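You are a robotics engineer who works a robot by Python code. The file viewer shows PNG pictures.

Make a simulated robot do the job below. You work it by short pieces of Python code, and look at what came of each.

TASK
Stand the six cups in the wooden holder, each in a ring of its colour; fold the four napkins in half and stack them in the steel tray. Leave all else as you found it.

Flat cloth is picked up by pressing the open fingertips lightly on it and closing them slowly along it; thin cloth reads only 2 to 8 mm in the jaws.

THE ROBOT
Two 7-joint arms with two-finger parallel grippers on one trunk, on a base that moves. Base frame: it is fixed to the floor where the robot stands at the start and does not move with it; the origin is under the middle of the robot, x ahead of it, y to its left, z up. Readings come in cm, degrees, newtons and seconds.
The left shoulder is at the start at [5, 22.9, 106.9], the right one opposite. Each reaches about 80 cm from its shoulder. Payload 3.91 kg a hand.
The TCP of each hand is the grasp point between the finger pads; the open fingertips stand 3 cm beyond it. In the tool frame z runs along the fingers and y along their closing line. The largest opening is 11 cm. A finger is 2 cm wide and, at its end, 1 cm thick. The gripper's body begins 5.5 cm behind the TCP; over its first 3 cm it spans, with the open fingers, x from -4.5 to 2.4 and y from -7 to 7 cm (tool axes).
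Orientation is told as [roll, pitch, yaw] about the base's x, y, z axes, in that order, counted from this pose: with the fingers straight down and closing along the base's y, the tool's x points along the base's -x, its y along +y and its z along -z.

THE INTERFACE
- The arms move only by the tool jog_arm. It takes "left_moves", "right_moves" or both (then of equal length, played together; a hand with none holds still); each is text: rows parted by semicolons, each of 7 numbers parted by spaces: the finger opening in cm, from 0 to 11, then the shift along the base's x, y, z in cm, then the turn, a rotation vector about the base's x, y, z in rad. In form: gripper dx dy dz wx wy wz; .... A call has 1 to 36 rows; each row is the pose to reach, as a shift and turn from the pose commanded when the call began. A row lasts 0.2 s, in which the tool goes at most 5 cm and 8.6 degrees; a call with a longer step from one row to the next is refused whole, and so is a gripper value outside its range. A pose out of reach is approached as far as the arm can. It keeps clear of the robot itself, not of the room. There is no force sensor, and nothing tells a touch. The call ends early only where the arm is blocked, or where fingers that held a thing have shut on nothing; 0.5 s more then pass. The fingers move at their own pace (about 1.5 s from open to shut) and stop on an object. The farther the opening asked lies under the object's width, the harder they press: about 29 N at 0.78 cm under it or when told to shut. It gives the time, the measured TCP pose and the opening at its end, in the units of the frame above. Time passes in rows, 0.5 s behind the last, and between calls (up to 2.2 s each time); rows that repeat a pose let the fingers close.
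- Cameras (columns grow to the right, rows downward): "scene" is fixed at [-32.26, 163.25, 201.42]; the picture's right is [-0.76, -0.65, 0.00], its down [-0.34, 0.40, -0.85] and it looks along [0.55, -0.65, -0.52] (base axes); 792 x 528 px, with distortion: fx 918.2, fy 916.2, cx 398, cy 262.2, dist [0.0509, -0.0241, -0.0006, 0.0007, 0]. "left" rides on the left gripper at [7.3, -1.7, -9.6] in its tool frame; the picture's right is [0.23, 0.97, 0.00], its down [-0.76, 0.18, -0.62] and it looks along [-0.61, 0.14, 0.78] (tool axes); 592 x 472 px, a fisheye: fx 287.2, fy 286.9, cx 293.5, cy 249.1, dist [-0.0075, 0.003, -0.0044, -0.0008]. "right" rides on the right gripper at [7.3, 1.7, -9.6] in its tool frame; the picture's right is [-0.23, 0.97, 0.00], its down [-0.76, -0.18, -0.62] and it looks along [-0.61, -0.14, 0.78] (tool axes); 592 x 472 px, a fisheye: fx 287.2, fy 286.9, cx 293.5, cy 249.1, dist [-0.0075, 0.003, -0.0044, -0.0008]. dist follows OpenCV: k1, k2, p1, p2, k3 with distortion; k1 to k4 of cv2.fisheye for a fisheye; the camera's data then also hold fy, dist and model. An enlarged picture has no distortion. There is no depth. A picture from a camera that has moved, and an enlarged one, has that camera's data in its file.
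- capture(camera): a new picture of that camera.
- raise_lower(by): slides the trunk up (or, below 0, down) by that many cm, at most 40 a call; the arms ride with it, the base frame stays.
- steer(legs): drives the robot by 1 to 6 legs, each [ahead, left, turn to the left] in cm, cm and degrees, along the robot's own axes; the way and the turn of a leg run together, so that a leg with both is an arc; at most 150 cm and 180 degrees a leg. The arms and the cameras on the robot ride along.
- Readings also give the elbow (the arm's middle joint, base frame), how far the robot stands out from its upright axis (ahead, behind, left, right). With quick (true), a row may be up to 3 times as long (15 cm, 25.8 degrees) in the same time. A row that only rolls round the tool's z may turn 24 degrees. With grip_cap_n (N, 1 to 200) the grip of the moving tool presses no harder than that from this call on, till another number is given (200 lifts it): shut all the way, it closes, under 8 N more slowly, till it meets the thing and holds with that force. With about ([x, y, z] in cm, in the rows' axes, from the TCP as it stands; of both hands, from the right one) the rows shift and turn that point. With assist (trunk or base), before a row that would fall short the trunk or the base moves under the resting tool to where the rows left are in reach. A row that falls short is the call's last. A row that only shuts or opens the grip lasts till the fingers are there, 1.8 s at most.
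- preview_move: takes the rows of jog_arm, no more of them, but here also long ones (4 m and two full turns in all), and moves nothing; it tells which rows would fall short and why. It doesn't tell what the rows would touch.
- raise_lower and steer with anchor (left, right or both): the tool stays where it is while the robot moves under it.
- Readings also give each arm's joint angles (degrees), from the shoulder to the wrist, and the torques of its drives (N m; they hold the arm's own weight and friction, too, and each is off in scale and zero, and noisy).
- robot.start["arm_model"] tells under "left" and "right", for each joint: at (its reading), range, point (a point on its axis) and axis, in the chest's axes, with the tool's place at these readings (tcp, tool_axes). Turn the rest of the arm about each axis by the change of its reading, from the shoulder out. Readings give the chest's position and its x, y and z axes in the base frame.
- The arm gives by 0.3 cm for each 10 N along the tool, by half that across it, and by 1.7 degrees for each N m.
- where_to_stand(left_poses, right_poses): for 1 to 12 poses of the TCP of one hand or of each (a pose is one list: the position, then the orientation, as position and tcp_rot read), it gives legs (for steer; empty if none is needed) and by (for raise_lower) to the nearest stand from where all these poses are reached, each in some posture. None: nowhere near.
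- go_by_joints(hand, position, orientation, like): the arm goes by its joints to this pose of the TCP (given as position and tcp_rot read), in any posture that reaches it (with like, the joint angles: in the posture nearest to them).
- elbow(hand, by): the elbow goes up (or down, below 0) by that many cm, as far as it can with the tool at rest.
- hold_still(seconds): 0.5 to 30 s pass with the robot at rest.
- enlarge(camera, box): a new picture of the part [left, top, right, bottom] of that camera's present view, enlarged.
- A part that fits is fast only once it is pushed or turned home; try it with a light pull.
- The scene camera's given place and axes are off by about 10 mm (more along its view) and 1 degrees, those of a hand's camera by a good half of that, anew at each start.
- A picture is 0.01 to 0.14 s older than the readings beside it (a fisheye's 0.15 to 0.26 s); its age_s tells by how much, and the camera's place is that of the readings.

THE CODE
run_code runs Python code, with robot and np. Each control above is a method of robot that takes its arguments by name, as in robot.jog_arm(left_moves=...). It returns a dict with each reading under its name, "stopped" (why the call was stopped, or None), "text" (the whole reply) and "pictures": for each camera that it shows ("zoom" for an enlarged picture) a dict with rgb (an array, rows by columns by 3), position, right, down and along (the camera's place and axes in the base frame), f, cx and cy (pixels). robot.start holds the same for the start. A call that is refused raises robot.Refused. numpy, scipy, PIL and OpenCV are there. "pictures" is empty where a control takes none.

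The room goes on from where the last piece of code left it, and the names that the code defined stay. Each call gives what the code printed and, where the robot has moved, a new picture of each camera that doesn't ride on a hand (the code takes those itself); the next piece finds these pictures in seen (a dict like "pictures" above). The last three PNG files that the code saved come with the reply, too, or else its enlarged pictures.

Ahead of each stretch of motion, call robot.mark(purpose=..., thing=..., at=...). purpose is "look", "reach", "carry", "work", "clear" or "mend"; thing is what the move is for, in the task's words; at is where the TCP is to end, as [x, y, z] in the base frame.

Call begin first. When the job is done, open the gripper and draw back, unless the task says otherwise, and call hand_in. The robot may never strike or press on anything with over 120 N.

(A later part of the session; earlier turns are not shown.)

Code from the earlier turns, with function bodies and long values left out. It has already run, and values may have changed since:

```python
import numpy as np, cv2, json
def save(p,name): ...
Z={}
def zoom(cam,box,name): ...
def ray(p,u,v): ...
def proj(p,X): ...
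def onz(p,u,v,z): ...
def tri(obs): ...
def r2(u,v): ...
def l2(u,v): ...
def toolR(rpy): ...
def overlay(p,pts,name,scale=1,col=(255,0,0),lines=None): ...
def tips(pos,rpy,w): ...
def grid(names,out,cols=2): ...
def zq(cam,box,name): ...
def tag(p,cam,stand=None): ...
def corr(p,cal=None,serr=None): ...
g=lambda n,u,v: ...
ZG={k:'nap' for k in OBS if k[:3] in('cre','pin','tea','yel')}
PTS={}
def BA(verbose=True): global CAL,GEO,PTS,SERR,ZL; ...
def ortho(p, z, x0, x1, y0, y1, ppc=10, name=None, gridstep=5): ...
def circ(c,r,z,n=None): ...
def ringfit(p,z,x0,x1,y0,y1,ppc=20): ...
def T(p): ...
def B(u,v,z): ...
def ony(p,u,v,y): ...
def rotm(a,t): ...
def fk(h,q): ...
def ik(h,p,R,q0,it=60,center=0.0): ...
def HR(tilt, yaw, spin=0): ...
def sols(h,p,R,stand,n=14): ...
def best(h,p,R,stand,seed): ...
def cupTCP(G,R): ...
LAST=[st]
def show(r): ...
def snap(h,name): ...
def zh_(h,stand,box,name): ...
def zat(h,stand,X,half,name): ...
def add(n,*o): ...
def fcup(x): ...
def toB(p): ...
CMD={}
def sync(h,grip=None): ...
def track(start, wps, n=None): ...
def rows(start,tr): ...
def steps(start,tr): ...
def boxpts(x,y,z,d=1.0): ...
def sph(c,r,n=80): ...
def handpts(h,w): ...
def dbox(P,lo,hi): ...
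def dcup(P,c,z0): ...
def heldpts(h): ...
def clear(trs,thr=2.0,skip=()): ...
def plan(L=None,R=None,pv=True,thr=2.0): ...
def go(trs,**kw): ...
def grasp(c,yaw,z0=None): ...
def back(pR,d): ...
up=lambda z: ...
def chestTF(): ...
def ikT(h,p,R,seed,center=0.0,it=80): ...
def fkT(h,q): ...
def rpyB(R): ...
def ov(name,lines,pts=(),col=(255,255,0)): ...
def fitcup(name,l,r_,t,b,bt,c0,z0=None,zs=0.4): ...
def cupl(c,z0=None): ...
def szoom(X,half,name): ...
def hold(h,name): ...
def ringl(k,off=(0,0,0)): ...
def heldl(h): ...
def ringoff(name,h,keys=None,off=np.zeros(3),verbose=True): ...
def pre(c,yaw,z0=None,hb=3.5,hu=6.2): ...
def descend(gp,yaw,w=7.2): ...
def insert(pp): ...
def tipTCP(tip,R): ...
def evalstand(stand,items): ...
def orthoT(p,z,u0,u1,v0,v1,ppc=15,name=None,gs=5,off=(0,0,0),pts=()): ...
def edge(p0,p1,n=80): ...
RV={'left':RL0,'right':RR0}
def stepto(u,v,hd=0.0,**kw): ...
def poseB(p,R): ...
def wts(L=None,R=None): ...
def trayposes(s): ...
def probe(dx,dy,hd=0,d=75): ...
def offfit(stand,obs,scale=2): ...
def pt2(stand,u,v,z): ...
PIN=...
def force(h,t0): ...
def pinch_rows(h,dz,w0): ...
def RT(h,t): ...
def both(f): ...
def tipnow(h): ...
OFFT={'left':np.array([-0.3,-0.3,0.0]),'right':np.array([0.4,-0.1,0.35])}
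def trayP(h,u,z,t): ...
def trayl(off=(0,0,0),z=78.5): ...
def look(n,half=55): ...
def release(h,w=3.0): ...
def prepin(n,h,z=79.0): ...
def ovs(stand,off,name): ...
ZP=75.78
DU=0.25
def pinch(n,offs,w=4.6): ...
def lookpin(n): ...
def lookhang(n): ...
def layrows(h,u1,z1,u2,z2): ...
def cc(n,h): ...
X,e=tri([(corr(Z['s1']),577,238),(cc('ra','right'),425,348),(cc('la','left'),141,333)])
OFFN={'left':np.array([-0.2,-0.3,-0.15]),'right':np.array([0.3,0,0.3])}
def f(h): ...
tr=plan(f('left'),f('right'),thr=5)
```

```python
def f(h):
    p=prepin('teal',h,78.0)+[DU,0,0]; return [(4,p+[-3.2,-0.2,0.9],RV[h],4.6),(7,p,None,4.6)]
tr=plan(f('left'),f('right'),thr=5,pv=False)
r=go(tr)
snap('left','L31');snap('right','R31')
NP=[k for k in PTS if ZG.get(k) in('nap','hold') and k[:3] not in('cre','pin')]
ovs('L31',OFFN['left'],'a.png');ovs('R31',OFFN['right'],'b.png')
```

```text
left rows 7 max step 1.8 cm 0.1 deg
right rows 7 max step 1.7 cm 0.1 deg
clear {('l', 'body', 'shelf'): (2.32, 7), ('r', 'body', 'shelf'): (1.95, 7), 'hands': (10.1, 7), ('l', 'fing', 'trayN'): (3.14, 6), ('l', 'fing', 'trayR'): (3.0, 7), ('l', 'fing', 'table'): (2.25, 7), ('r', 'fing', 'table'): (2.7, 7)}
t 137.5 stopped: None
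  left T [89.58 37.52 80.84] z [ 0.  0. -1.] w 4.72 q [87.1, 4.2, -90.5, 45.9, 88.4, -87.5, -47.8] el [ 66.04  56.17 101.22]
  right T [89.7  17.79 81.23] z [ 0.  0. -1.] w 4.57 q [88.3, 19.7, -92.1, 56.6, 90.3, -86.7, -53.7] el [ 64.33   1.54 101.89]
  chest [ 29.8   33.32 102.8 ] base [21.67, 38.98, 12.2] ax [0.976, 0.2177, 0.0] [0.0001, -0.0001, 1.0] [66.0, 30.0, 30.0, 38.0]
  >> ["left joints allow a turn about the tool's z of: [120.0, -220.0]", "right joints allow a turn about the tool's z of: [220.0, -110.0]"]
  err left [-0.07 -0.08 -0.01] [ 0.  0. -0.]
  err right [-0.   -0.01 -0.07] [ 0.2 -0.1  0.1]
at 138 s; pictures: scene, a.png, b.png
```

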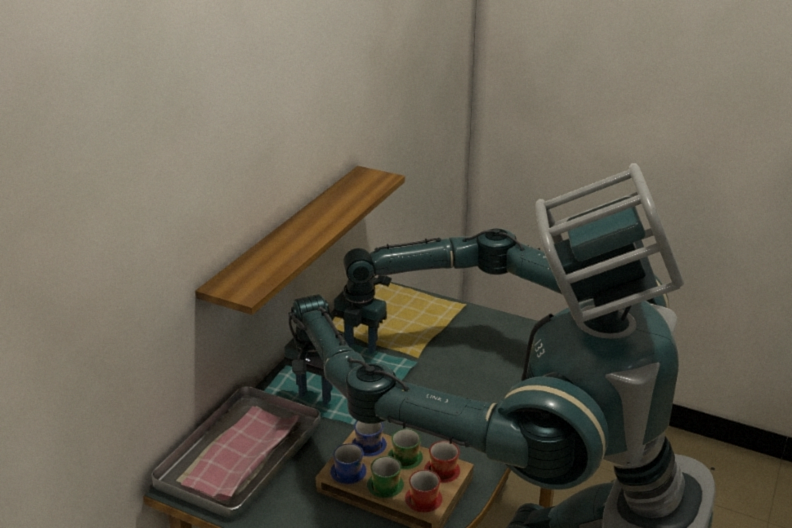

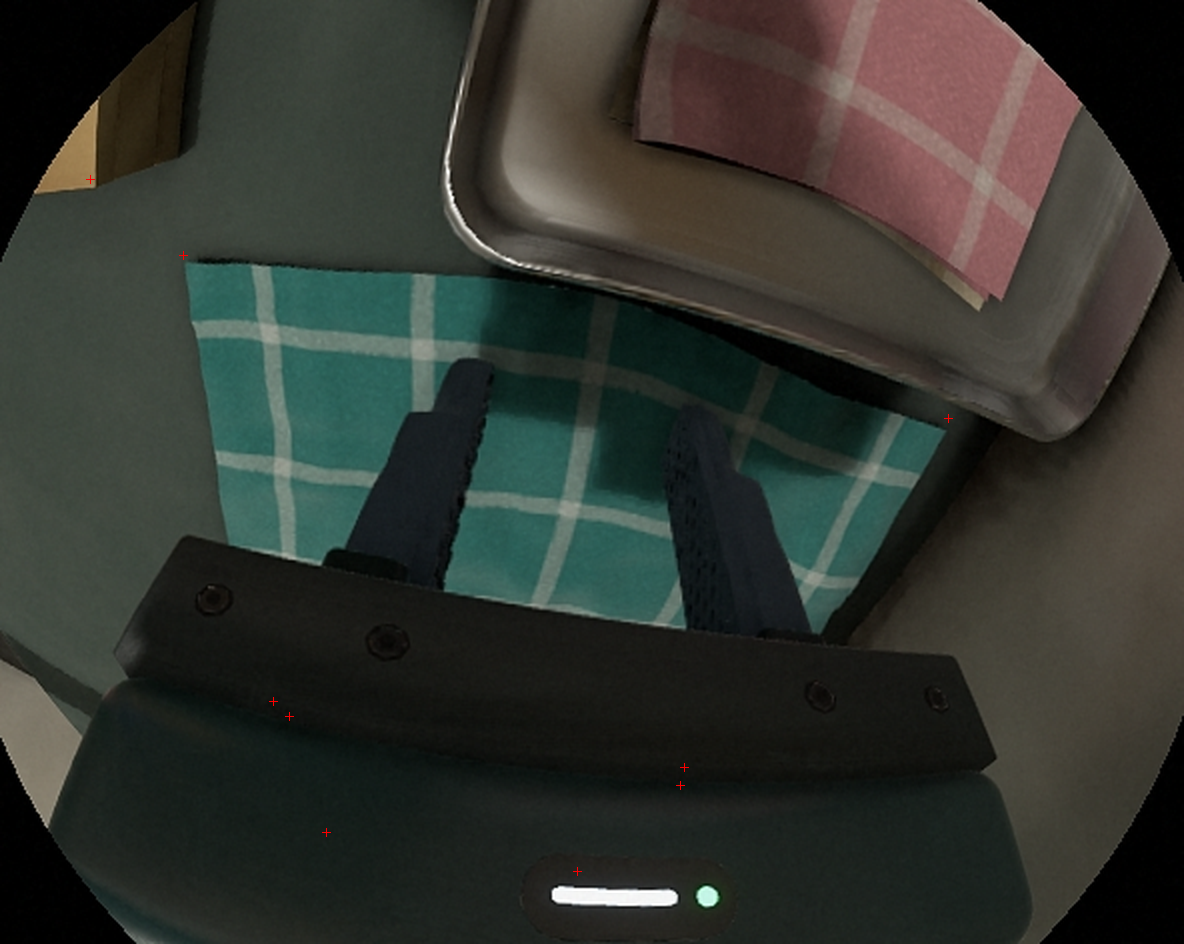

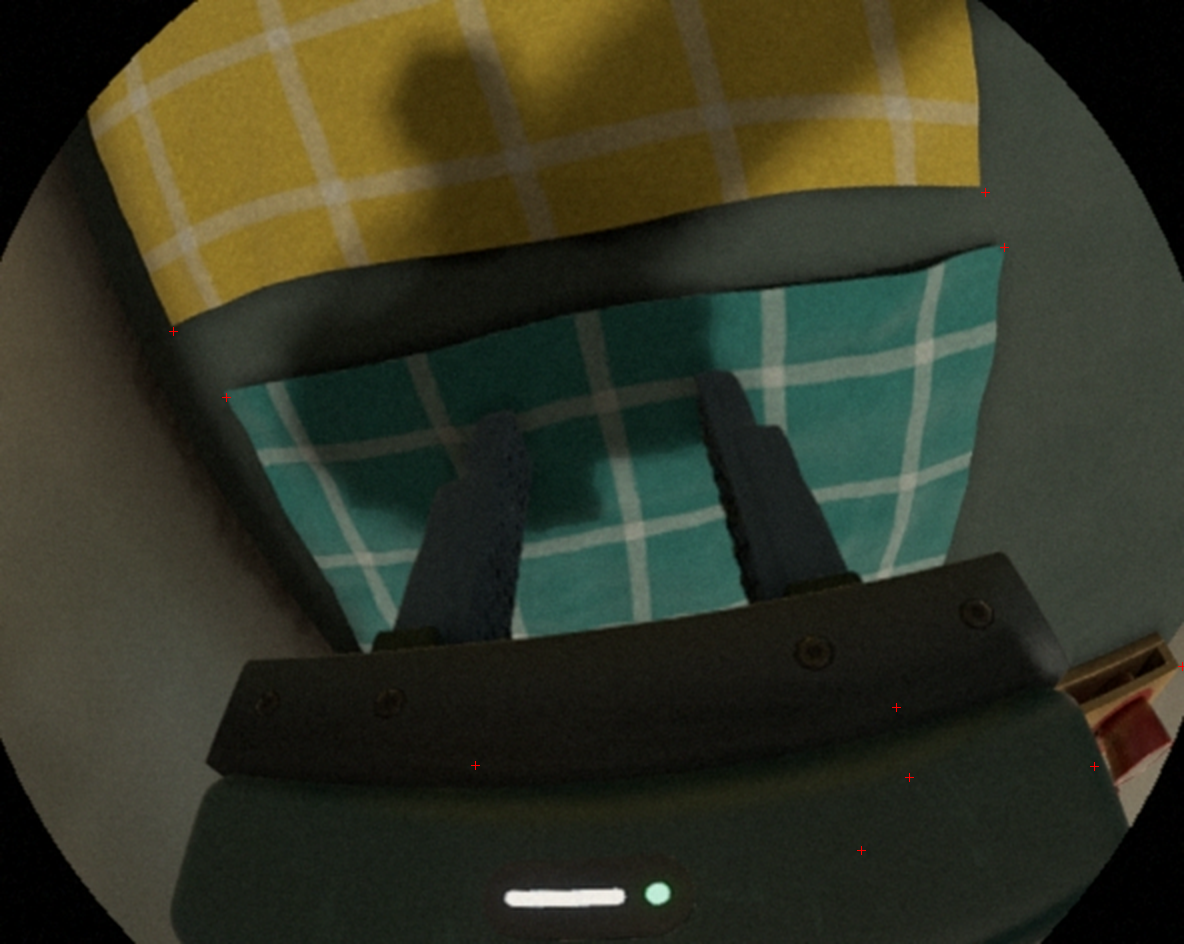

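```python
oL=offfit('L31',{'teal-+':(186,262),'teal++':(946,430),'hold+-':(96,186)})
oR=offfit('R31',{'teal--':(1004,244),'teal+-':(226,392),'yel-+':(980,187),'yel++':(173,326)})
print('cross L',pt2('L31',594,372,76+oL[2]),'cross R',pt2('R31',605,402,76+oR[2]))
print('L ends',pt2('L31',268,330,76+oL[2]),pt2('L31',872,472,76+oL[2]),'R ends',pt2('R31',924,352,76+oR[2]),pt2('R31',312,456,76+oR[2]))
```

```text
L31 off [-0.09 -0.59 -0.14 -0.04 -0.15 -0.38] res [ 0.5  0.2  0.1 -0.4 -0.4  0.1]
R31 off [ 0.36 -0.14  0.18  0.04  0.13 -0.06] res [-1.3 -0.8 -0.1 -0.1  1.3  0.6  0.   0.2]
cross L [89.83 37.88 75.86] cross R [89.93 18.13 76.18]
L ends [79.95 37.43 75.86] [99.98 36.8  75.86] R ends [79.87 18.11 76.18] [99.92 17.76 76.18]
at 138 s; pictures: none, as the robot has not moved
```

```python
oL=oL+up(0.03);oR=oR+up(0.03)
def pinch(n,offs,w=4.6):
    out={}
    for h in RV:
        p=np.array([PIN[n][h][0]+DU,PIN[n][h][1],ZP+3])+offs[h]
        out[h]=[(2,p+up(1.1),RV[h],w),(5,p,None,w),(6,None,None,w),(10,None,None,1.4),(11,None,None,0)]
    return plan(out['left'],out['right'],pv=True,thr=3)
tr=pinch('teal',{'left':oL,'right':oR})
robot.mark(purpose='work',thing='teal napkin',at=toB(tr['left'][-1][0]).round(1).tolist())
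r=go(tr)
lookpin(32)
for n in('la','ra'): Z[n]['rgb']=np.clip(Z[n]['rgb']*1.8,0,255).astype(np.uint8)
grid(['la','ra'],'g1.png')
```

```text
left rows 11 max step 0.7 cm 0.0 deg
right rows 11 max step 0.7 cm 0.0 deg
clear {('l', 'fing', 'table'): (0.07, 5), ('l', 'body', 'shelf'): (2.7, 1), ('r', 'fing', 'table'): (0.39, 11), ('r', 'body', 'shelf'): (2.32, 1), 'hands': (9.9, 2)}
preview: every row is in reach
t 141.3 stopped: None
  left T [89.7  37.28 78.88] z [ 0.  0. -1.] w 0.18 q [85.1, 2.9, -90.7, 43.6, 87.2, -85.8, -48.4] el [ 66.    55.47 100.07]
  right T [89.79 17.75 79.33] z [ 0. -0. -1.] w 0.92 q [86.3, 18.9, -92.2, 55.0, 89.1, -85.3, -54.3] el [ 64.42   1.96 100.78]
  chest [ 29.73  33.33 102.83] base [21.67, 38.98, 12.2] ax [0.976, 0.2177, 0.0012] [-0.0012, -0.0001, 1.0] [66.0, 30.0, 30.0, 37.0]
  >> ["left joints allow a turn about the tool's z of: [120.0, -220.0]", "right joints allow a turn about the tool's z of: [220.0, -110.0]"]
  err left [-0.05 -0.04  0.21] [ 0.1 -0.1  0.2]
  err right [0.03 0.09 0.34] [-0.1 -0.   0.1]
g1.png 592 592
g1.png 592 592
at 141 s; pictures: scene, g1.png
```

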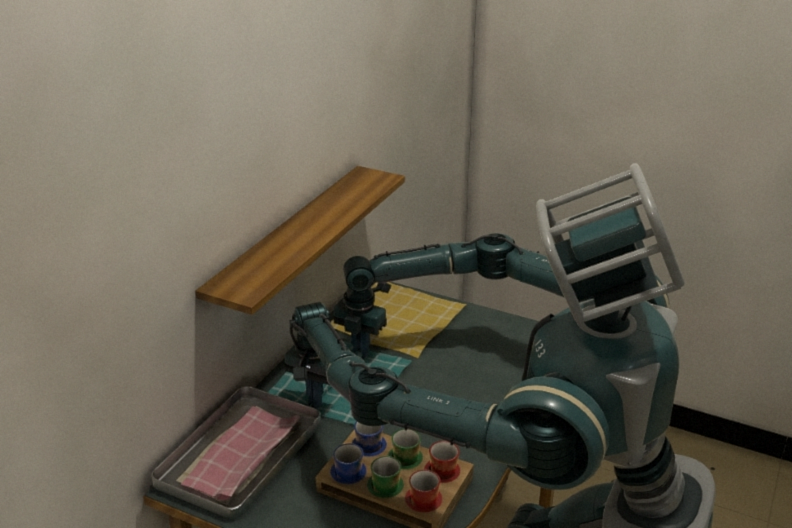

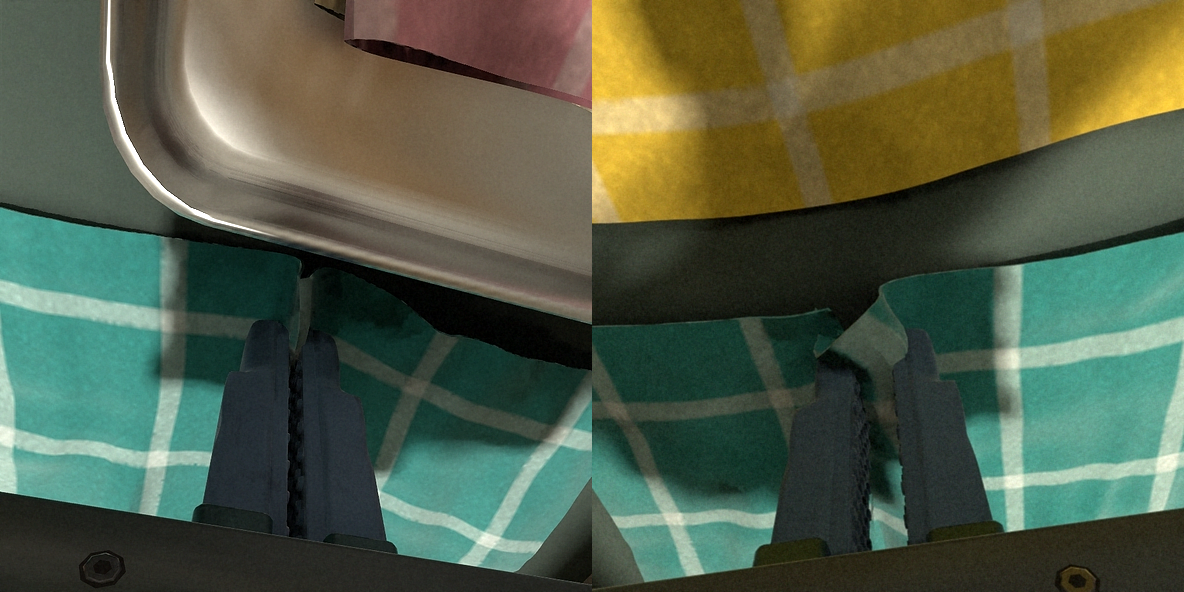

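```python
print('L',tipnow('left'),[T(onz(corr(Z['la']),*uv,75.9)) for uv in((172,321),(419,393))])
print('R',tipnow('right'),[T(onz(corr(Z['ra']),*uv,76.2)) for uv in((415,358),(183,399))])
tip0={h:CMD[h][0]+3*CMD[h][1][:,2] for h in RV}
HS=(tip0['left'][1]-oL[1]-tip0['right'][1]+oR[1])/2-0.1; print(HS)
def f(h):
    t=tip0[h]
    return [(3,tipTCP(t+[-0.1,0,2.2],RT(h,7)),RT(h,7),0),(8,tipTCP(t+[-0.8,0,10],RT(h,28)),RT(h,28),0),(12,tipTCP(t+[-2,0.5,16.8],RT(h,40)),RT(h,40),0)]
tr=plan(f('left'),f('right'),thr=5)
```

```text
L [89.71 37.28 75.88] [array([86.42, 37.65, 75.9 ]), array([93.82, 37.03, 75.9 ])]
R [89.79 17.75 76.33] [array([86.16, 18.26, 76.2 ]), array([93.12, 18.19, 76.2 ])]
9.95
left rows 12 max step 2.2 cm 4.7 deg
right rows 12 max step 2.2 cm 4.7 deg
clear {('l', 'fing', 'table'): (0.4, 1), ('l', 'fing', 'trayN'): (3.9, 2), ('l', 'fing', 'trayR'): (3.29, 3), ('l', 'body', 'shelf'): (3.98, 2), ('r', 'fing', 'table'): (0.71, 1), ('r', 'body', 'shelf'): (3.76, 1), 'hands': (9.9, 1)}
preview: every row is in reach
at 141 s; pictures: scene
```

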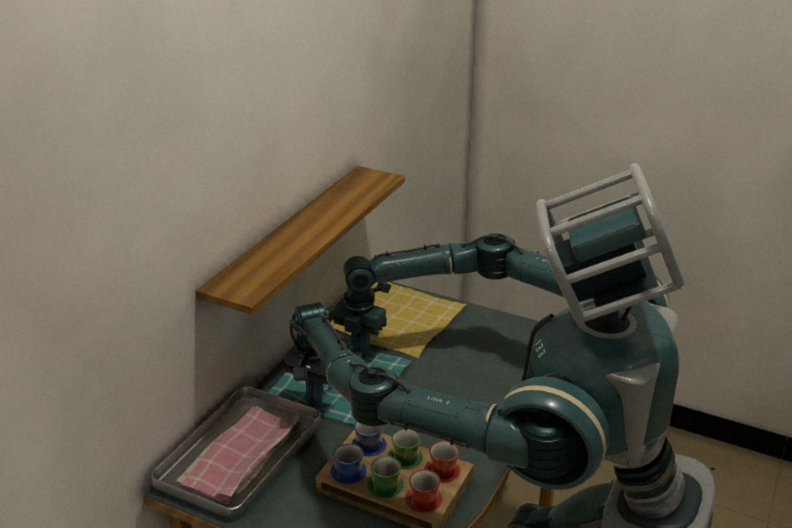

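```python
r=go(tr)
ok=r['stopped'] is None and min(r['left_grip_width'],r['right_grip_width'])>0.1
if ok:
    robot.mark(purpose='carry',thing='teal napkin',at=toB(trayP('left',90.2,79.8,30)[0]).round(1).tolist())
    r=stepto(29.7,45.0)
    for h in RV: CMD[h]=(CMD[h][0],CMD[h][1],0)
    def f(h):
        p,R=trayP(h,92.5,91.7,52); p[1]-=4
        return [(7,p,R,0),(11,*trayP(h,97,90.4,59),0),(15,*trayP(h,101.0,89.3,62),0)]
    tr=plan(f('left'),f('right'),thr=5)
lookhang(33)
```

```text
t 144.2 stopped: None
  left T [85.79 37.82 94.78] z [ 0.64  0.   -0.77] w 0.2 q [104.1, 22.8, -95.0, 97.2, 64.3, -79.3, -11.8] el [ 63.64  66.1  109.5 ]
  right T [85.82 18.14 95.07] z [ 0.64  0.   -0.77] w 0.92 q [103.1, 39.6, -93.4, 104.7, 64.4, -75.6, -21.4] el [ 59.    -8.09 108.1 ]
  chest [ 29.81  33.34 102.54] base [21.67, 38.98, 12.2] ax [0.976, 0.2177, 0.0001] [0.0, -0.0001, 1.0] [59.0, 30.0, 39.0, 47.0]
  >> ["left joints allow a turn about the tool's z of: [160.0, -240.0]", "right joints allow a turn about the tool's z of: [260.0, -160.0]"]
  err left [-0.03  0.    0.01] [0.2 0.4 0. ]
  err right [-0.02 -0.02 -0.01] [0.2 0.1 0. ]
leg [-0.2, 11.7, 0.0]
t 146.0 stopped: None
  left T [85.74 49.35 94.72] z [ 0.64 -0.   -0.77] w 0.2 q [103.9, 23.1, -94.9, 97.4, 64.0, -79.0, -11.5] el [ 63.6   77.81 109.41]
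  right T [85.68 29.68 95.03] z [ 0.64 -0.   -0.77] w 0.92 q [103.1, 39.5, -93.6, 104.8, 64.1, -75.7, -21.2] el [ 58.84   3.56 108.1 ]
  chest [ 29.74  45.02 102.54] base [18.95, 50.29, 12.3] ax [0.9767, 0.2145, 0.0001] [-0.0001, -0.0002, 1.0] [59.0, 30.0, 39.0, 47.0]
left rows 15 max step 2.7 cm 2.3 deg
right rows 15 max step 2.7 cm 2.3 deg
clear {'hands': (10.0, 1), ('r', 'body', 'shelf'): (3.69, 15), ('r', 'fing', 'wall'): (4.01, 15), ('l', 'fing', 'wall'): (4.71, 15)}
preview: every row is in reach
g1.png 592 592
at 146 s; pictures: scene, g1.png, g2.png
```

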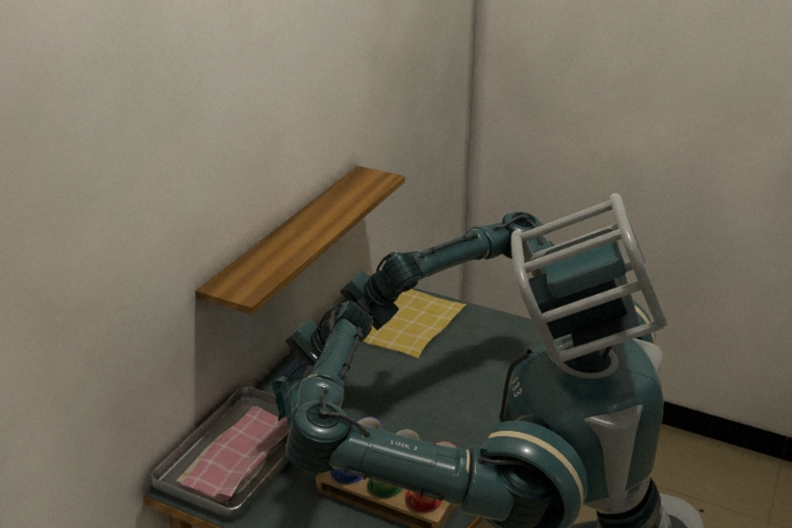

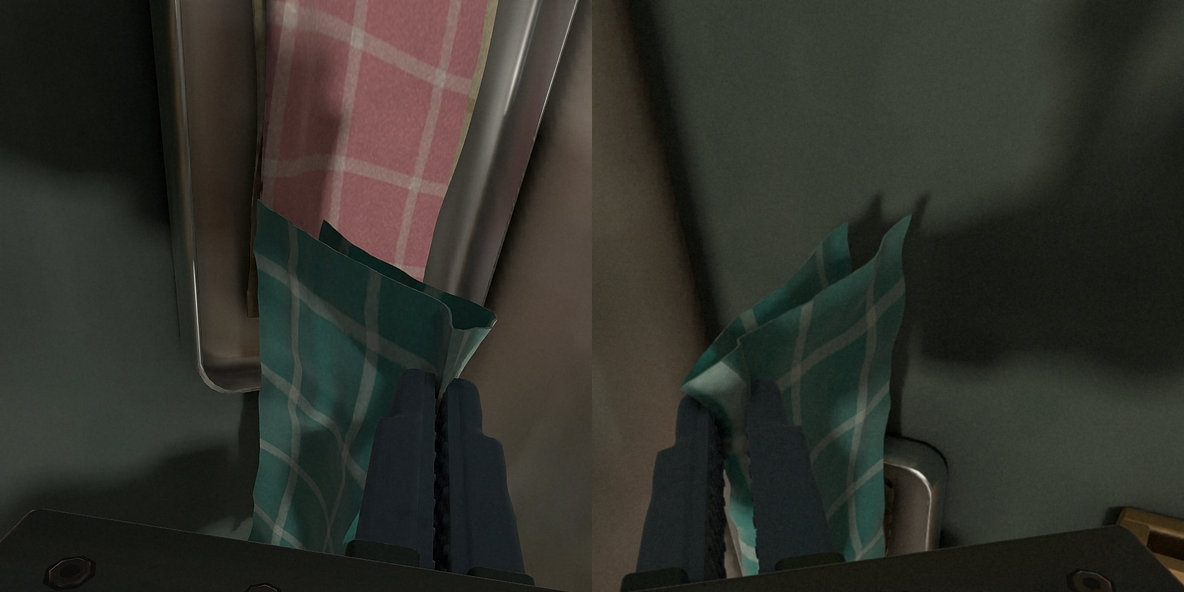

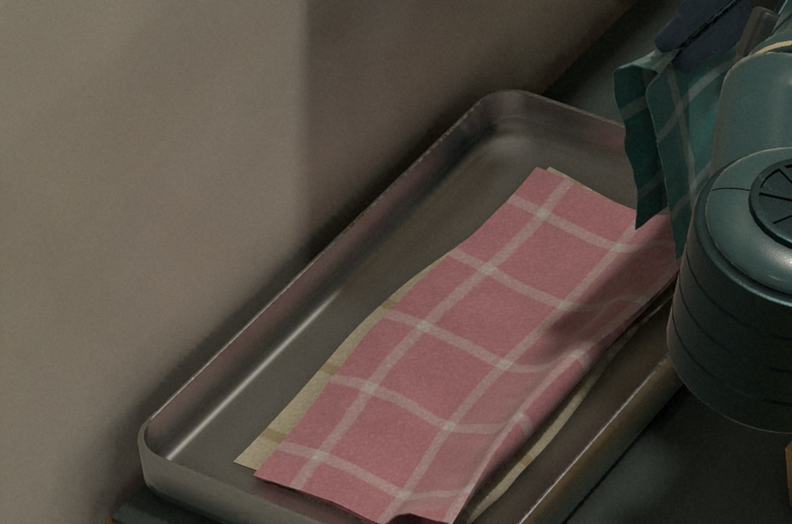

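```python
r=go(tr)
lookhang(34)
for n in('la','ra'): Z[n]['rgb']=np.clip(Z[n]['rgb']*1.6,0,255).astype(np.uint8)
grid(['la','ra'],'g1.png')
```

```text
t 149.6 stopped: None
  left T [98.09 66.89 90.7 ] z [ 0.88  0.   -0.47] w 0.2 q [92.7, 42.6, -99.2, 88.8, 33.3, -48.6, -15.9] el [ 59.41  87.11 103.29]
  right T [98.76 47.24 91.06] z [ 0.88 -0.   -0.47] w 0.92 q [93.1, 2.3, -100.4, 64.0, 35.5, -60.1, -7.4] el [ 65.49  22.44 103.91]
  chest [ 29.75  45.07 102.53] base [18.95, 50.33, 12.3] ax [0.9767, 0.2146, 0.0] [0.0, 0.0, 1.0] [72.0, 30.0, 49.0, 30.0]
  >> ["left joints allow a turn about the tool's z of: [190.0, -280.0]", "right joints allow a turn about the tool's z of: [230.0, -190.0]"]
  err left [ 0.04  0.04 -0.01] [-0.1 -0.   0.1]
  err right [0.   0.09 0.  ] [-0.   0.2  0. ]
g1.png 592 592
g1.png 592 592
at 150 s; pictures: scene, g2.png, g1.png
```

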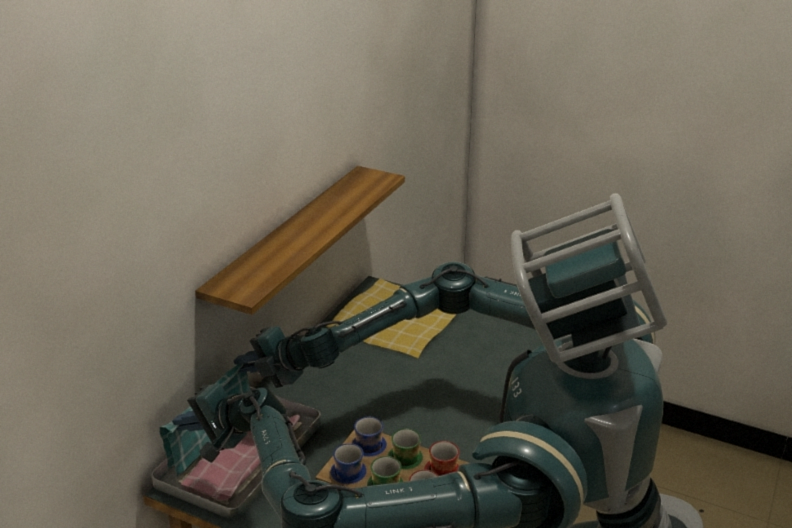

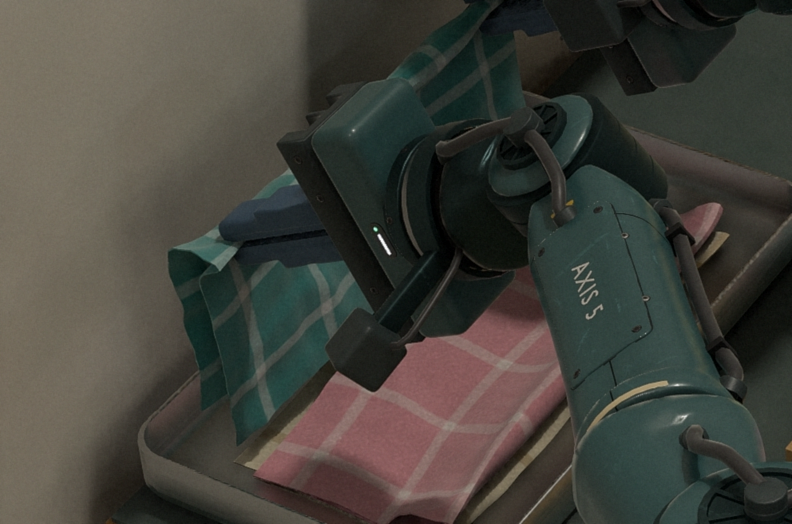

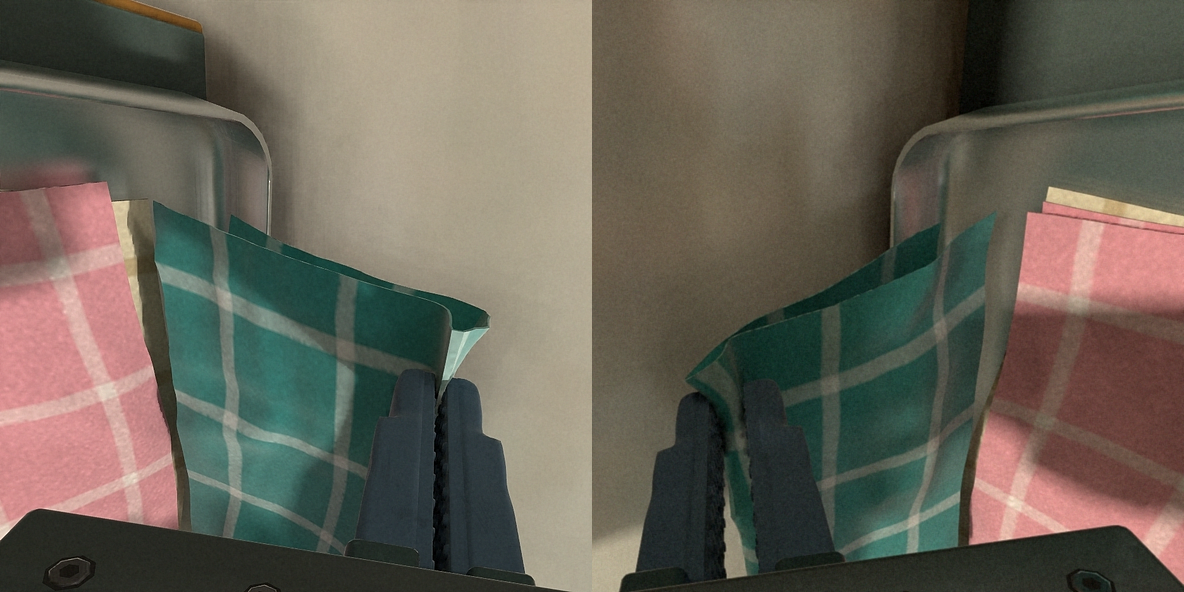

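```python
def tris(items):
    for n,a,b in items:
        X,e=tri([(corr(Z['sa']),*a),(cc('la','left'),*b)]); print(n,T(X),e)
tris([('near',(237,446),(152,200)),('far',(203,411),(230,213)),('pink',(254,475),(107,182))])
for z in(77,77.5,78,78.5): print(z,T(onz(cc('ra','right'),997-592,211,z)),T(onz(cc('ra','right'),940-592,224,z)))
print('pink R',T(onz(cc('ra','right'),1027-592,212,76.5)))
```

```text
near [101.06  69.43  77.65] [0.09, 0.09]
far [103.01  69.34  79.01] [0.05, 0.05]
pink [100.22  69.65  76.45] [0.07, 0.07]
77 [101.73  44.78  77.  ] [104.2   45.34  77.  ]
77.5 [101.37  44.64  77.5 ] [103.76  45.18  77.5 ]
78 [101.    44.49  78.  ] [103.32  45.01  78.  ]
78.5 [100.64  44.34  78.5 ] [102.89  44.85  78.5 ]
pink R [100.94  44.93  76.5 ]
at 150 s; pictures: none, as the robot has not moved
```

```python
def layrows(h,u1,z1,u2,z2,d=0.):
    return [(3,*trayP(h,u1+d,z1,59),0),(8,*trayP(h,u1+d-0.43*(u1-u2),z1-0.47*(z1-z2),47),0),(15,*trayP(h,u2+d,z2,35),0)]
tr=plan(layrows('left',99.9,88.2,89.8,80.0,-0.05),layrows('right',99.9,88.2,89.8,80.0,0.1),thr=3)
r=go(tr)
look(35)
```

```text
left rows 15 max step 1.2 cm 2.7 deg
right rows 15 max step 1.2 cm 2.7 deg
clear {'hands': (10.0, 1), ('l', 'fing', 'trayN'): (2.27, 15), ('r', 'fing', 'trayN'): (2.99, 15)}
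preview: every row is in reach
t 153.1 stopped: None
  left T [87.78 66.86 82.41] z [ 0.57  0.   -0.82] w 0.18 q [94.1, 47.6, -103.7, 100.5, 58.8, -60.5, -25.0] el [ 57.6   89.17 103.7 ]
  right T [88.58 47.2  82.78] z [ 0.58 -0.   -0.82] w 0.92 q [89.3, 6.9, -96.9, 77.3, 56.5, -72.7, -12.9] el [ 65.43  19.99 101.9 ]
  chest [ 29.75  45.07 102.56] base [18.95, 50.32, 12.3] ax [0.9767, 0.2146, 0.0] [0.0, 0.0, 1.0] [62.0, 30.0, 51.0, 31.0]
  >> ["left joints allow a turn about the tool's z of: [160.0, -210.0]", "right joints allow a turn about the tool's z of: [230.0, -170.0]"]
  err left [ 0.05  0.01 -0.05] [-0.1 -0.   0.2]
  err right [ 0.    0.05 -0.03] [-0.  -0.1 -0. ]
g1.png 592 592
at 153 s; pictures: scene, g1.png, g2.png
```

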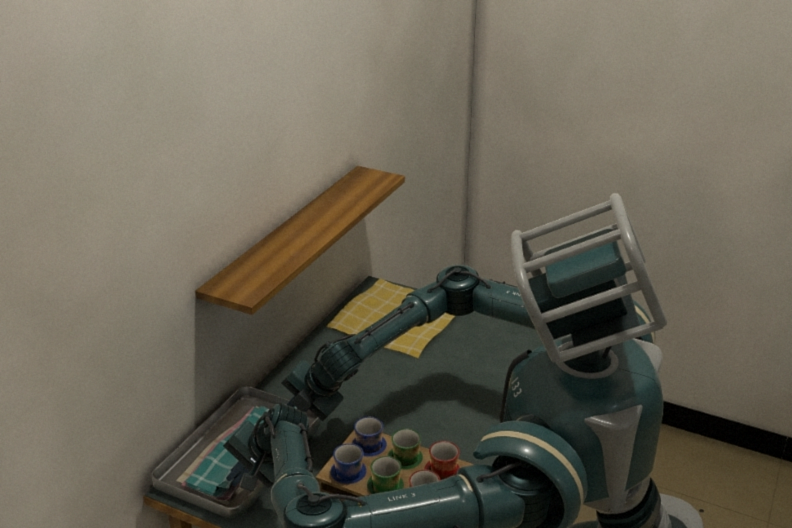

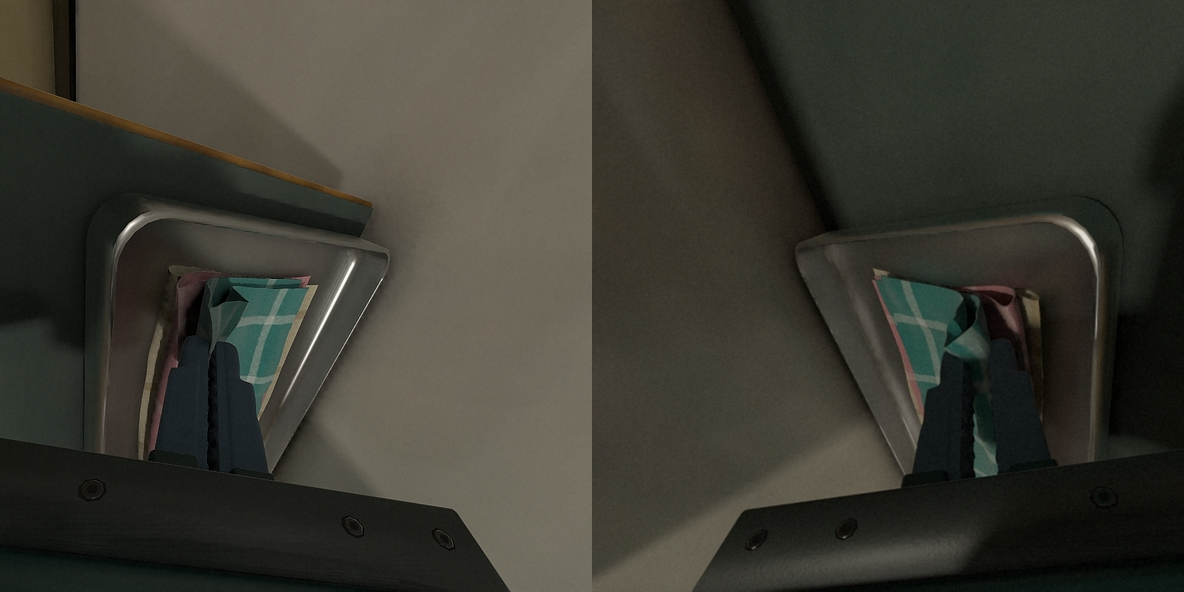

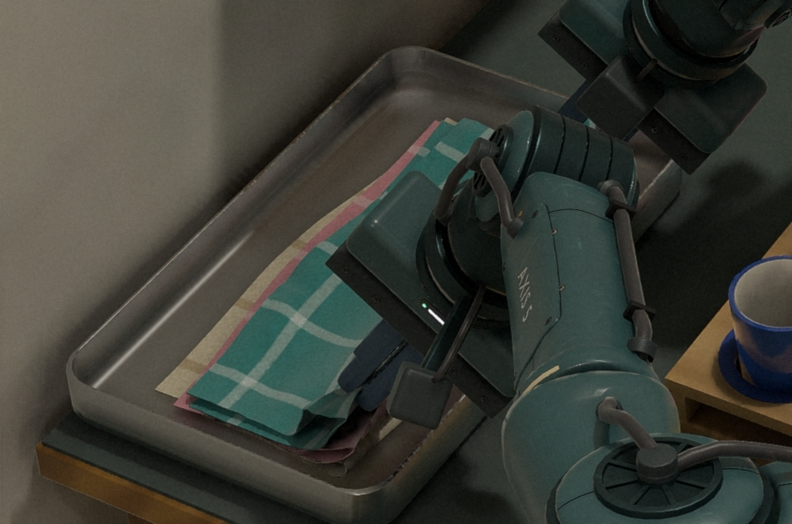

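```python
zat('right','R35',toB([96,45,77.5]),50,'ra'); zat('left','L35',toB([95,69,77.5]),50,'la')
szoom(toB([98,47,77]),20,'s1');szoom(toB([95,68,77.5]),24,'s2')
def bright(*ns,k=1.7):
    for n in ns: Z[n]['rgb']=np.clip(Z[n]['rgb']*k,0,255).astype(np.uint8)
bright('ra','la','s1','s2')
grid(['la','ra'],'g1.png');grid(['s1','s2'],'g2.png')
```

```text
g1.png 592 592
g2.png 792 524
at 153 s; pictures: g1.png, g2.png
```

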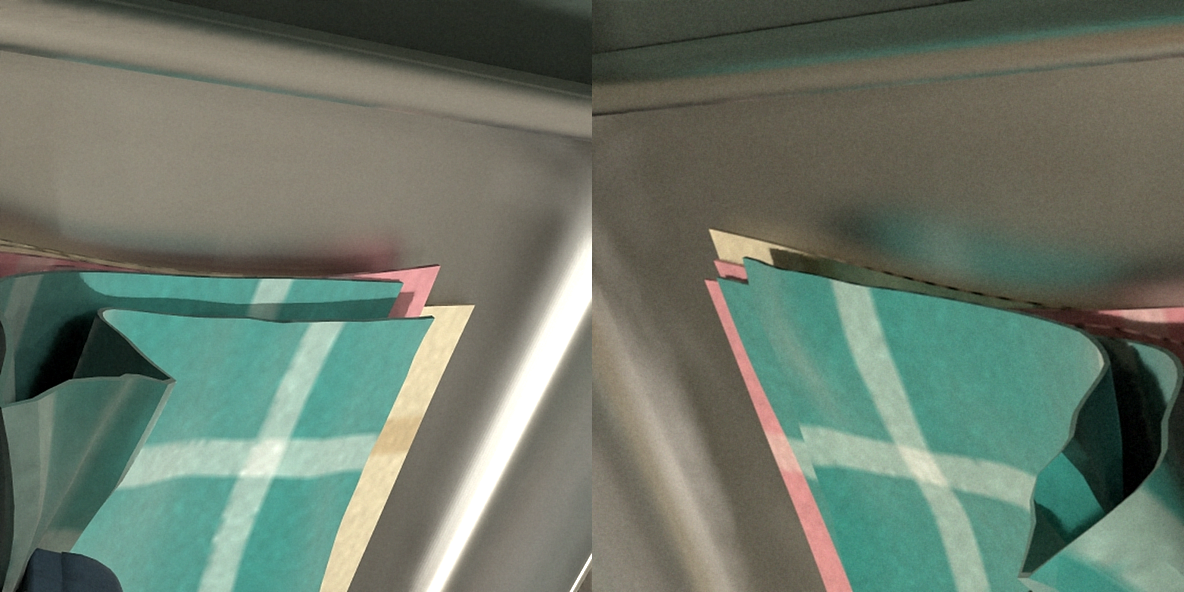

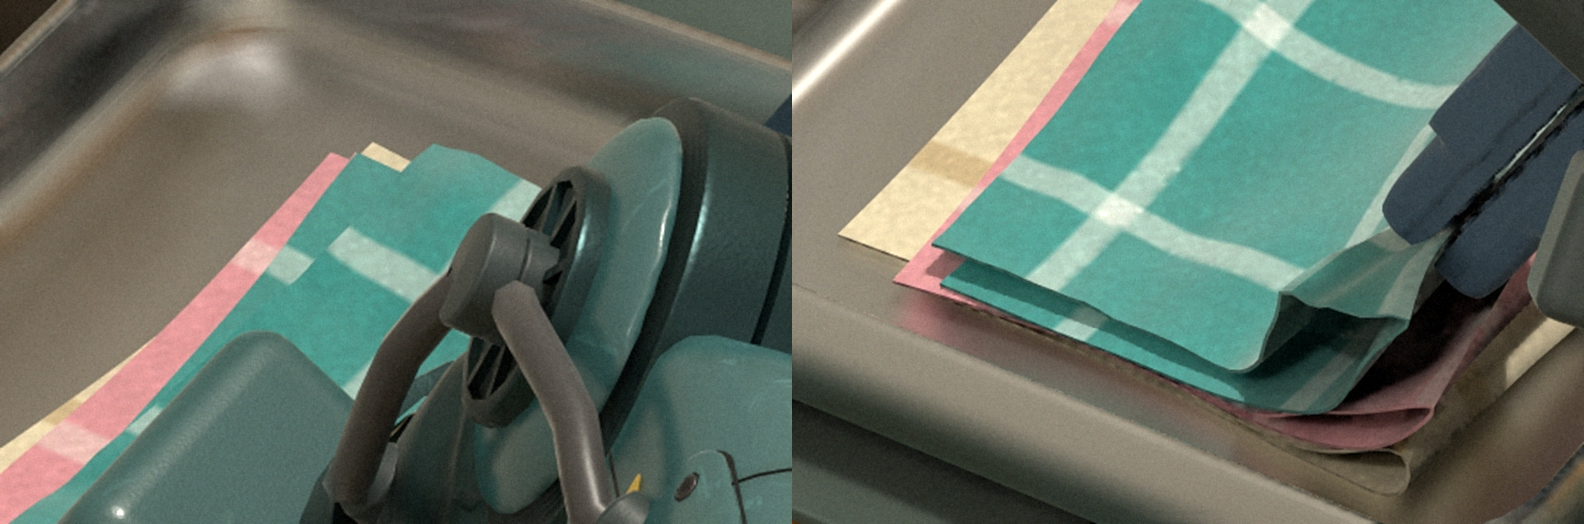

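```python
def f(h):
    p,R,_=CMD[h]; s=1 if h=='left' else -1
    Rt=HR(15,11.5,-90*s)
    return release(h,3.0)+[(15,tipTCP((81.5-s*2,36+s*9.8,87.5),Rt),Rt,4.6)]
tr=plan(f('left'),f('right'),thr=4)
o,Rb=chestTF()
for dx,dy,hd in [(0,-22.5,0),(0,-22.5,-15),(0,-22.5,-30),(0,-30,0),(0,-30,-15),(0,-15,-15)]: print(dx,dy,hd,probe(dx,dy,hd))
evalstand((29.8,21,-12,102.5),[('yel',89.6,0.4,75.6,0)]);evalstand((29.8,22.5,-14,102.5),[('yel',89.6,0.4,75.6,0)]);evalstand((29.8,20,-11,102.5),[('yel',89.6,0.4,75.6,0)])
```

```text
left rows 15 max step 3.3 cm 3.4 deg
right rows 15 max step 3.2 cm 3.4 deg
clear {('l', 'fing', 'table'): (2.97, 1), ('l', 'fing', 'trayN'): (1.37, 1), ('r', 'fing', 'table'): (3.32, 1), ('r', 'fing', 'trayN'): (1.86, 1), ('r', 'body', 'b2'): (3.95, 2), 'hands': (10.1, 8), ('l', 'fing', 'b2'): (3.34, 15)}
preview: every row is in reach
0 -22.5 0 legs: [[0.0, -22.5, 0.0]] by: 0.0
0 -22.5 -15 legs: [[0.0, -22.5, 0.0], [0.0, 0.0, -15.0]] by: 0.0
0 -22.5 -30 legs: None by: None
0 -30 0 legs: None by: None
0 -30 -15 legs: None by: None
0 -15 -15 legs: [[0.0, -15.0, 0.0], [0.0, 0.0, -15.0]] by: 0.0
(29.8, 21, -12, 102.5)
   yel l e0.0 m16 q[80, -7, -71, 30, 67, -91, -43] el[68, 31, 98] w[90, 10, 98]
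   yel r e0.0 m24 q[80, 7, -67, 27, 66, -91, -84] el[60, -11, 98] w[90, -9, 98]
(29.8, 22.5, -14, 102.5)
   yel l e0.0 m17 q[80, -6, -71, 30, 67, -91, -42] el[68, 31, 98] w[90, 10, 98]
   yel r e0.2 m10 q[82, -1, -58, 12, 57, -89, -92] el[60, -6, 99] w[89, -9, 98]
(29.8, 20, -11, 102.5)
   yel l e0.0 m17 q[80, -6, -71, 32, 68, -91, -43] el[68, 31, 98] w[90, 10, 98]
   yel r e0.0 m24 q[80, 9, -69, 32, 68, -91, -80] el[60, -12, 98] w[90, -9, 98]
at 153 s; pictures: scene
```

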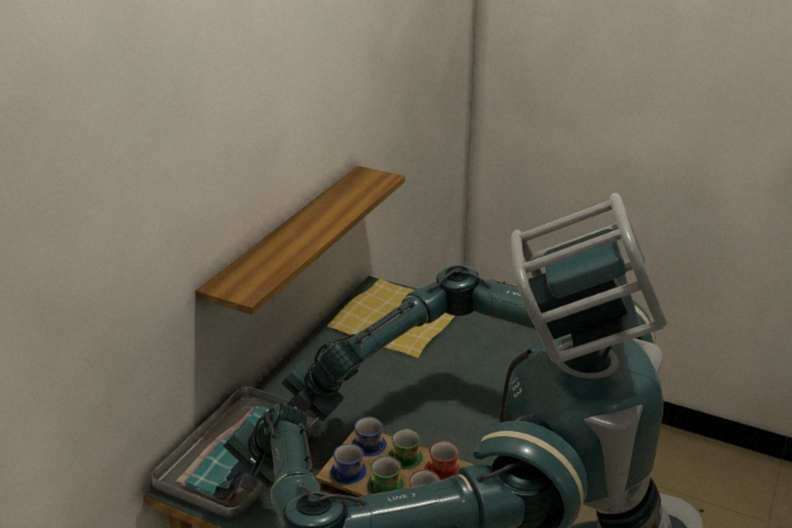

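```python
robot.mark(purpose='clear',thing='teal napkin',at=toB(tr['left'][-1][0]).round(1).tolist())
r=go(tr)
szoom(toB([95,57,78]),70,'sa'); save(Z['sa'],'g2.png')
```

```text
t 157.3 stopped: None
  left T [78.72 45.64 90.44] z [ 0.25  0.05 -0.97] w 4.72 q [102.1, 14.6, -93.8, 90.8, 86.7, -88.6, -1.8] el [ 64.93  73.39 108.81]
  right T [82.76 26.14 90.42] z [ 0.26  0.05 -0.96] w 4.72 q [97.1, 42.2, -88.6, 95.7, 85.7, -84.1, -48.3] el [ 58.37   2.42 105.6 ]
  chest [ 29.75  45.07 102.58] base [18.95, 50.32, 12.3] ax [0.9767, 0.2146, 0.0] [0.0, 0.0001, 1.0] [58.0, 30.0, 34.0, 48.0]
  >> ["left joints allow a turn about the tool's z of: [170.0, -170.0]", "right joints allow a turn about the tool's z of: [220.0, -120.0]"]
  err left [-0.01 -0.    0.04] [ 0.   0.  -0.1]
  err right [0.02 0.1  0.02] [ 0.06 -0.29  0.  ]
at 157 s; pictures: scene, g2.png
```

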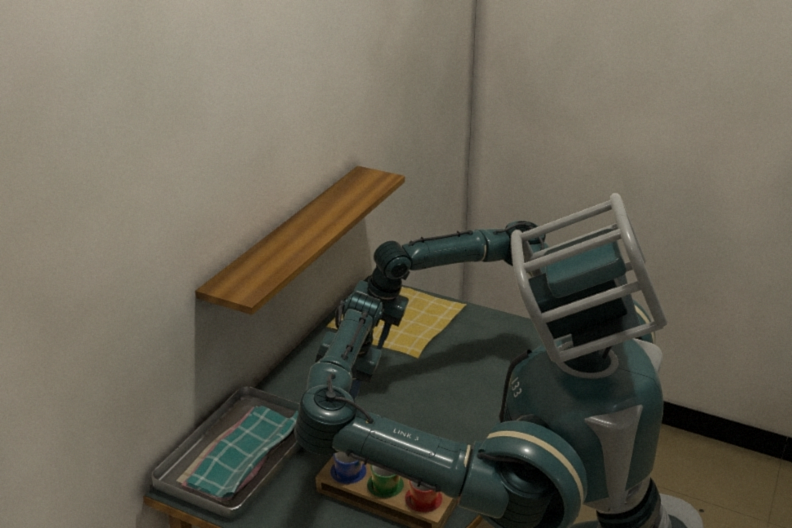

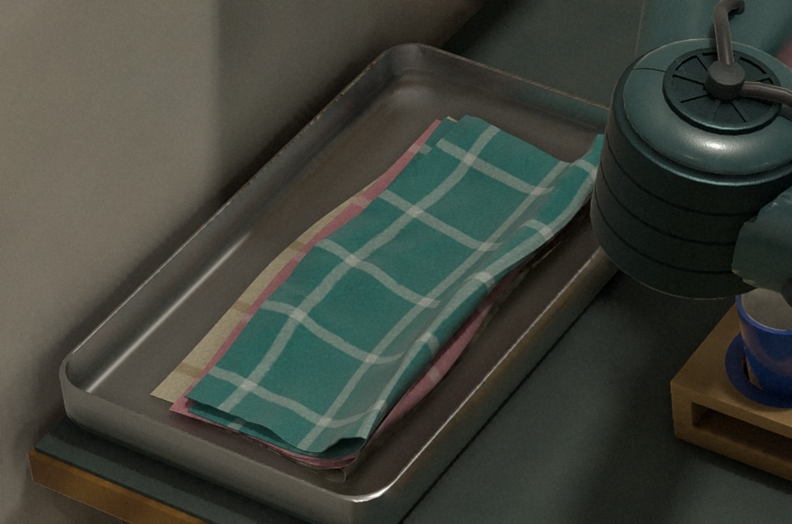

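```python
snap('left','L36');snap('right','R36')
zat('right','R36',toB([93,45,78]),45,'ra'); zat('left','L36',toB([92,50,78]),110,'la')
szoom(toB([93,68,78]),24,'s2');szoom(toB([92,47,78.5]),24,'s1')
bright('ra','la','s1','s2')
grid(['la','ra'],'g1.png');grid(['s1','s2'],'g2.png')
```

```text
g1.png 592 592
g2.png 792 524
at 157 s; pictures: g1.png, g2.png
```

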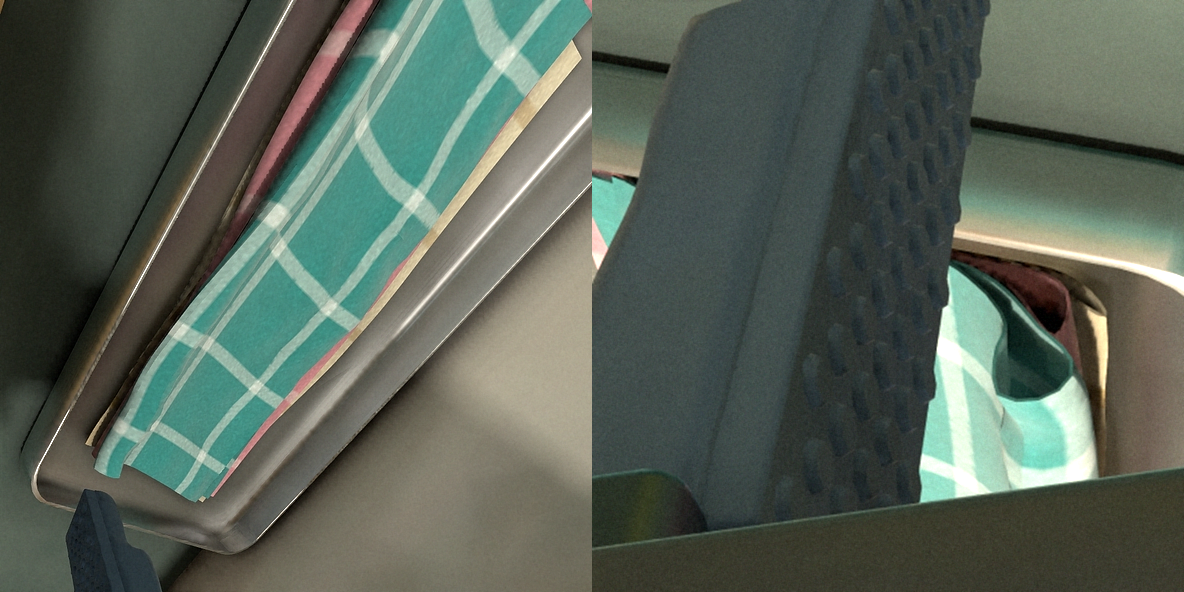

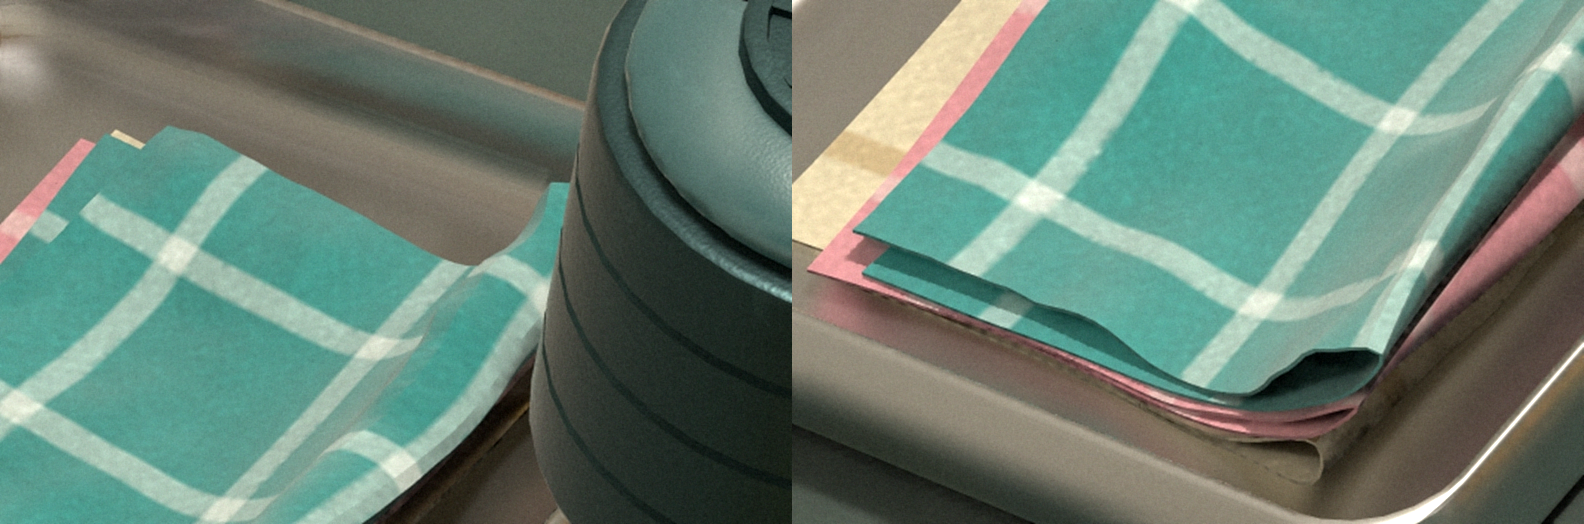

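```python
X,e=tri([(corr(Z['s1']),560,183),(cc('ra','right'),448,400),(cc('la','left'),110,475)]); print('roll top right',T(X),e)
orthoT(Z['L36'],78.0,82,108,39,76,22,'o1',off=OFFT['left'])
print(LAST[0]['time'],CMD['left'][0],CMD['right'][0])
robot.mark(purpose='reach',thing='yellow napkin',at=toB([*PIN['yel']['left'],78.8]).round(1).tolist())
o,Rb=chestTF(); h0=np.arctan2(Rb[1,0],Rb[0,0]); d=np.array([29.9-o[0],20.6-o[1]])
leg=[round(float(d[0]*np.cos(h0)+d[1]*np.sin(h0)),1),round(float(-d[0]*np.sin(h0)+d[1]*np.cos(h0)),1),0]; turn=round(float(-11.3-np.degrees(h0)),1); print(leg,turn)
r=show(robot.steer(legs=[leg,[0,0,turn]])); sync('left');sync('right')
o,Rb=chestTF(); print(o,np.degrees(np.arctan2(Rb[1,0],Rb[0,0])))
```

```text
roll top right [89.16 45.18 79.82] [0.34, 0.24, 0.11]
157.3 [78.74 45.65 90.4 ] [82.74 26.05 90.4 ]
[0.5, -24.5, 0] -10.6
t 160.9 stopped: None
  left T [78.22 11.67 90.43] z [ 0.26  0.   -0.97] w 4.72 q [102.1, 14.6, -93.9, 90.8, 86.7, -88.6, -1.8] el [ 69.68  41.4  108.8 ]
  right T [78.59 -8.3  90.38] z [ 0.26  0.   -0.96] w 4.72 q [97.0, 42.2, -88.6, 95.7, 85.7, -84.1, -48.4] el [ 50.26 -27.11 105.6 ]
  chest [ 29.93  19.96 102.59] base [25.12, 26.37, 1.9] ax [0.9994, 0.0334, 0.0] [0.0, 0.0001, 1.0] [58.0, 30.0, 34.0, 48.0]
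[ 29.93  19.96 102.59] -11.185884480509307
at 161 s; pictures: scene, o1.png
```

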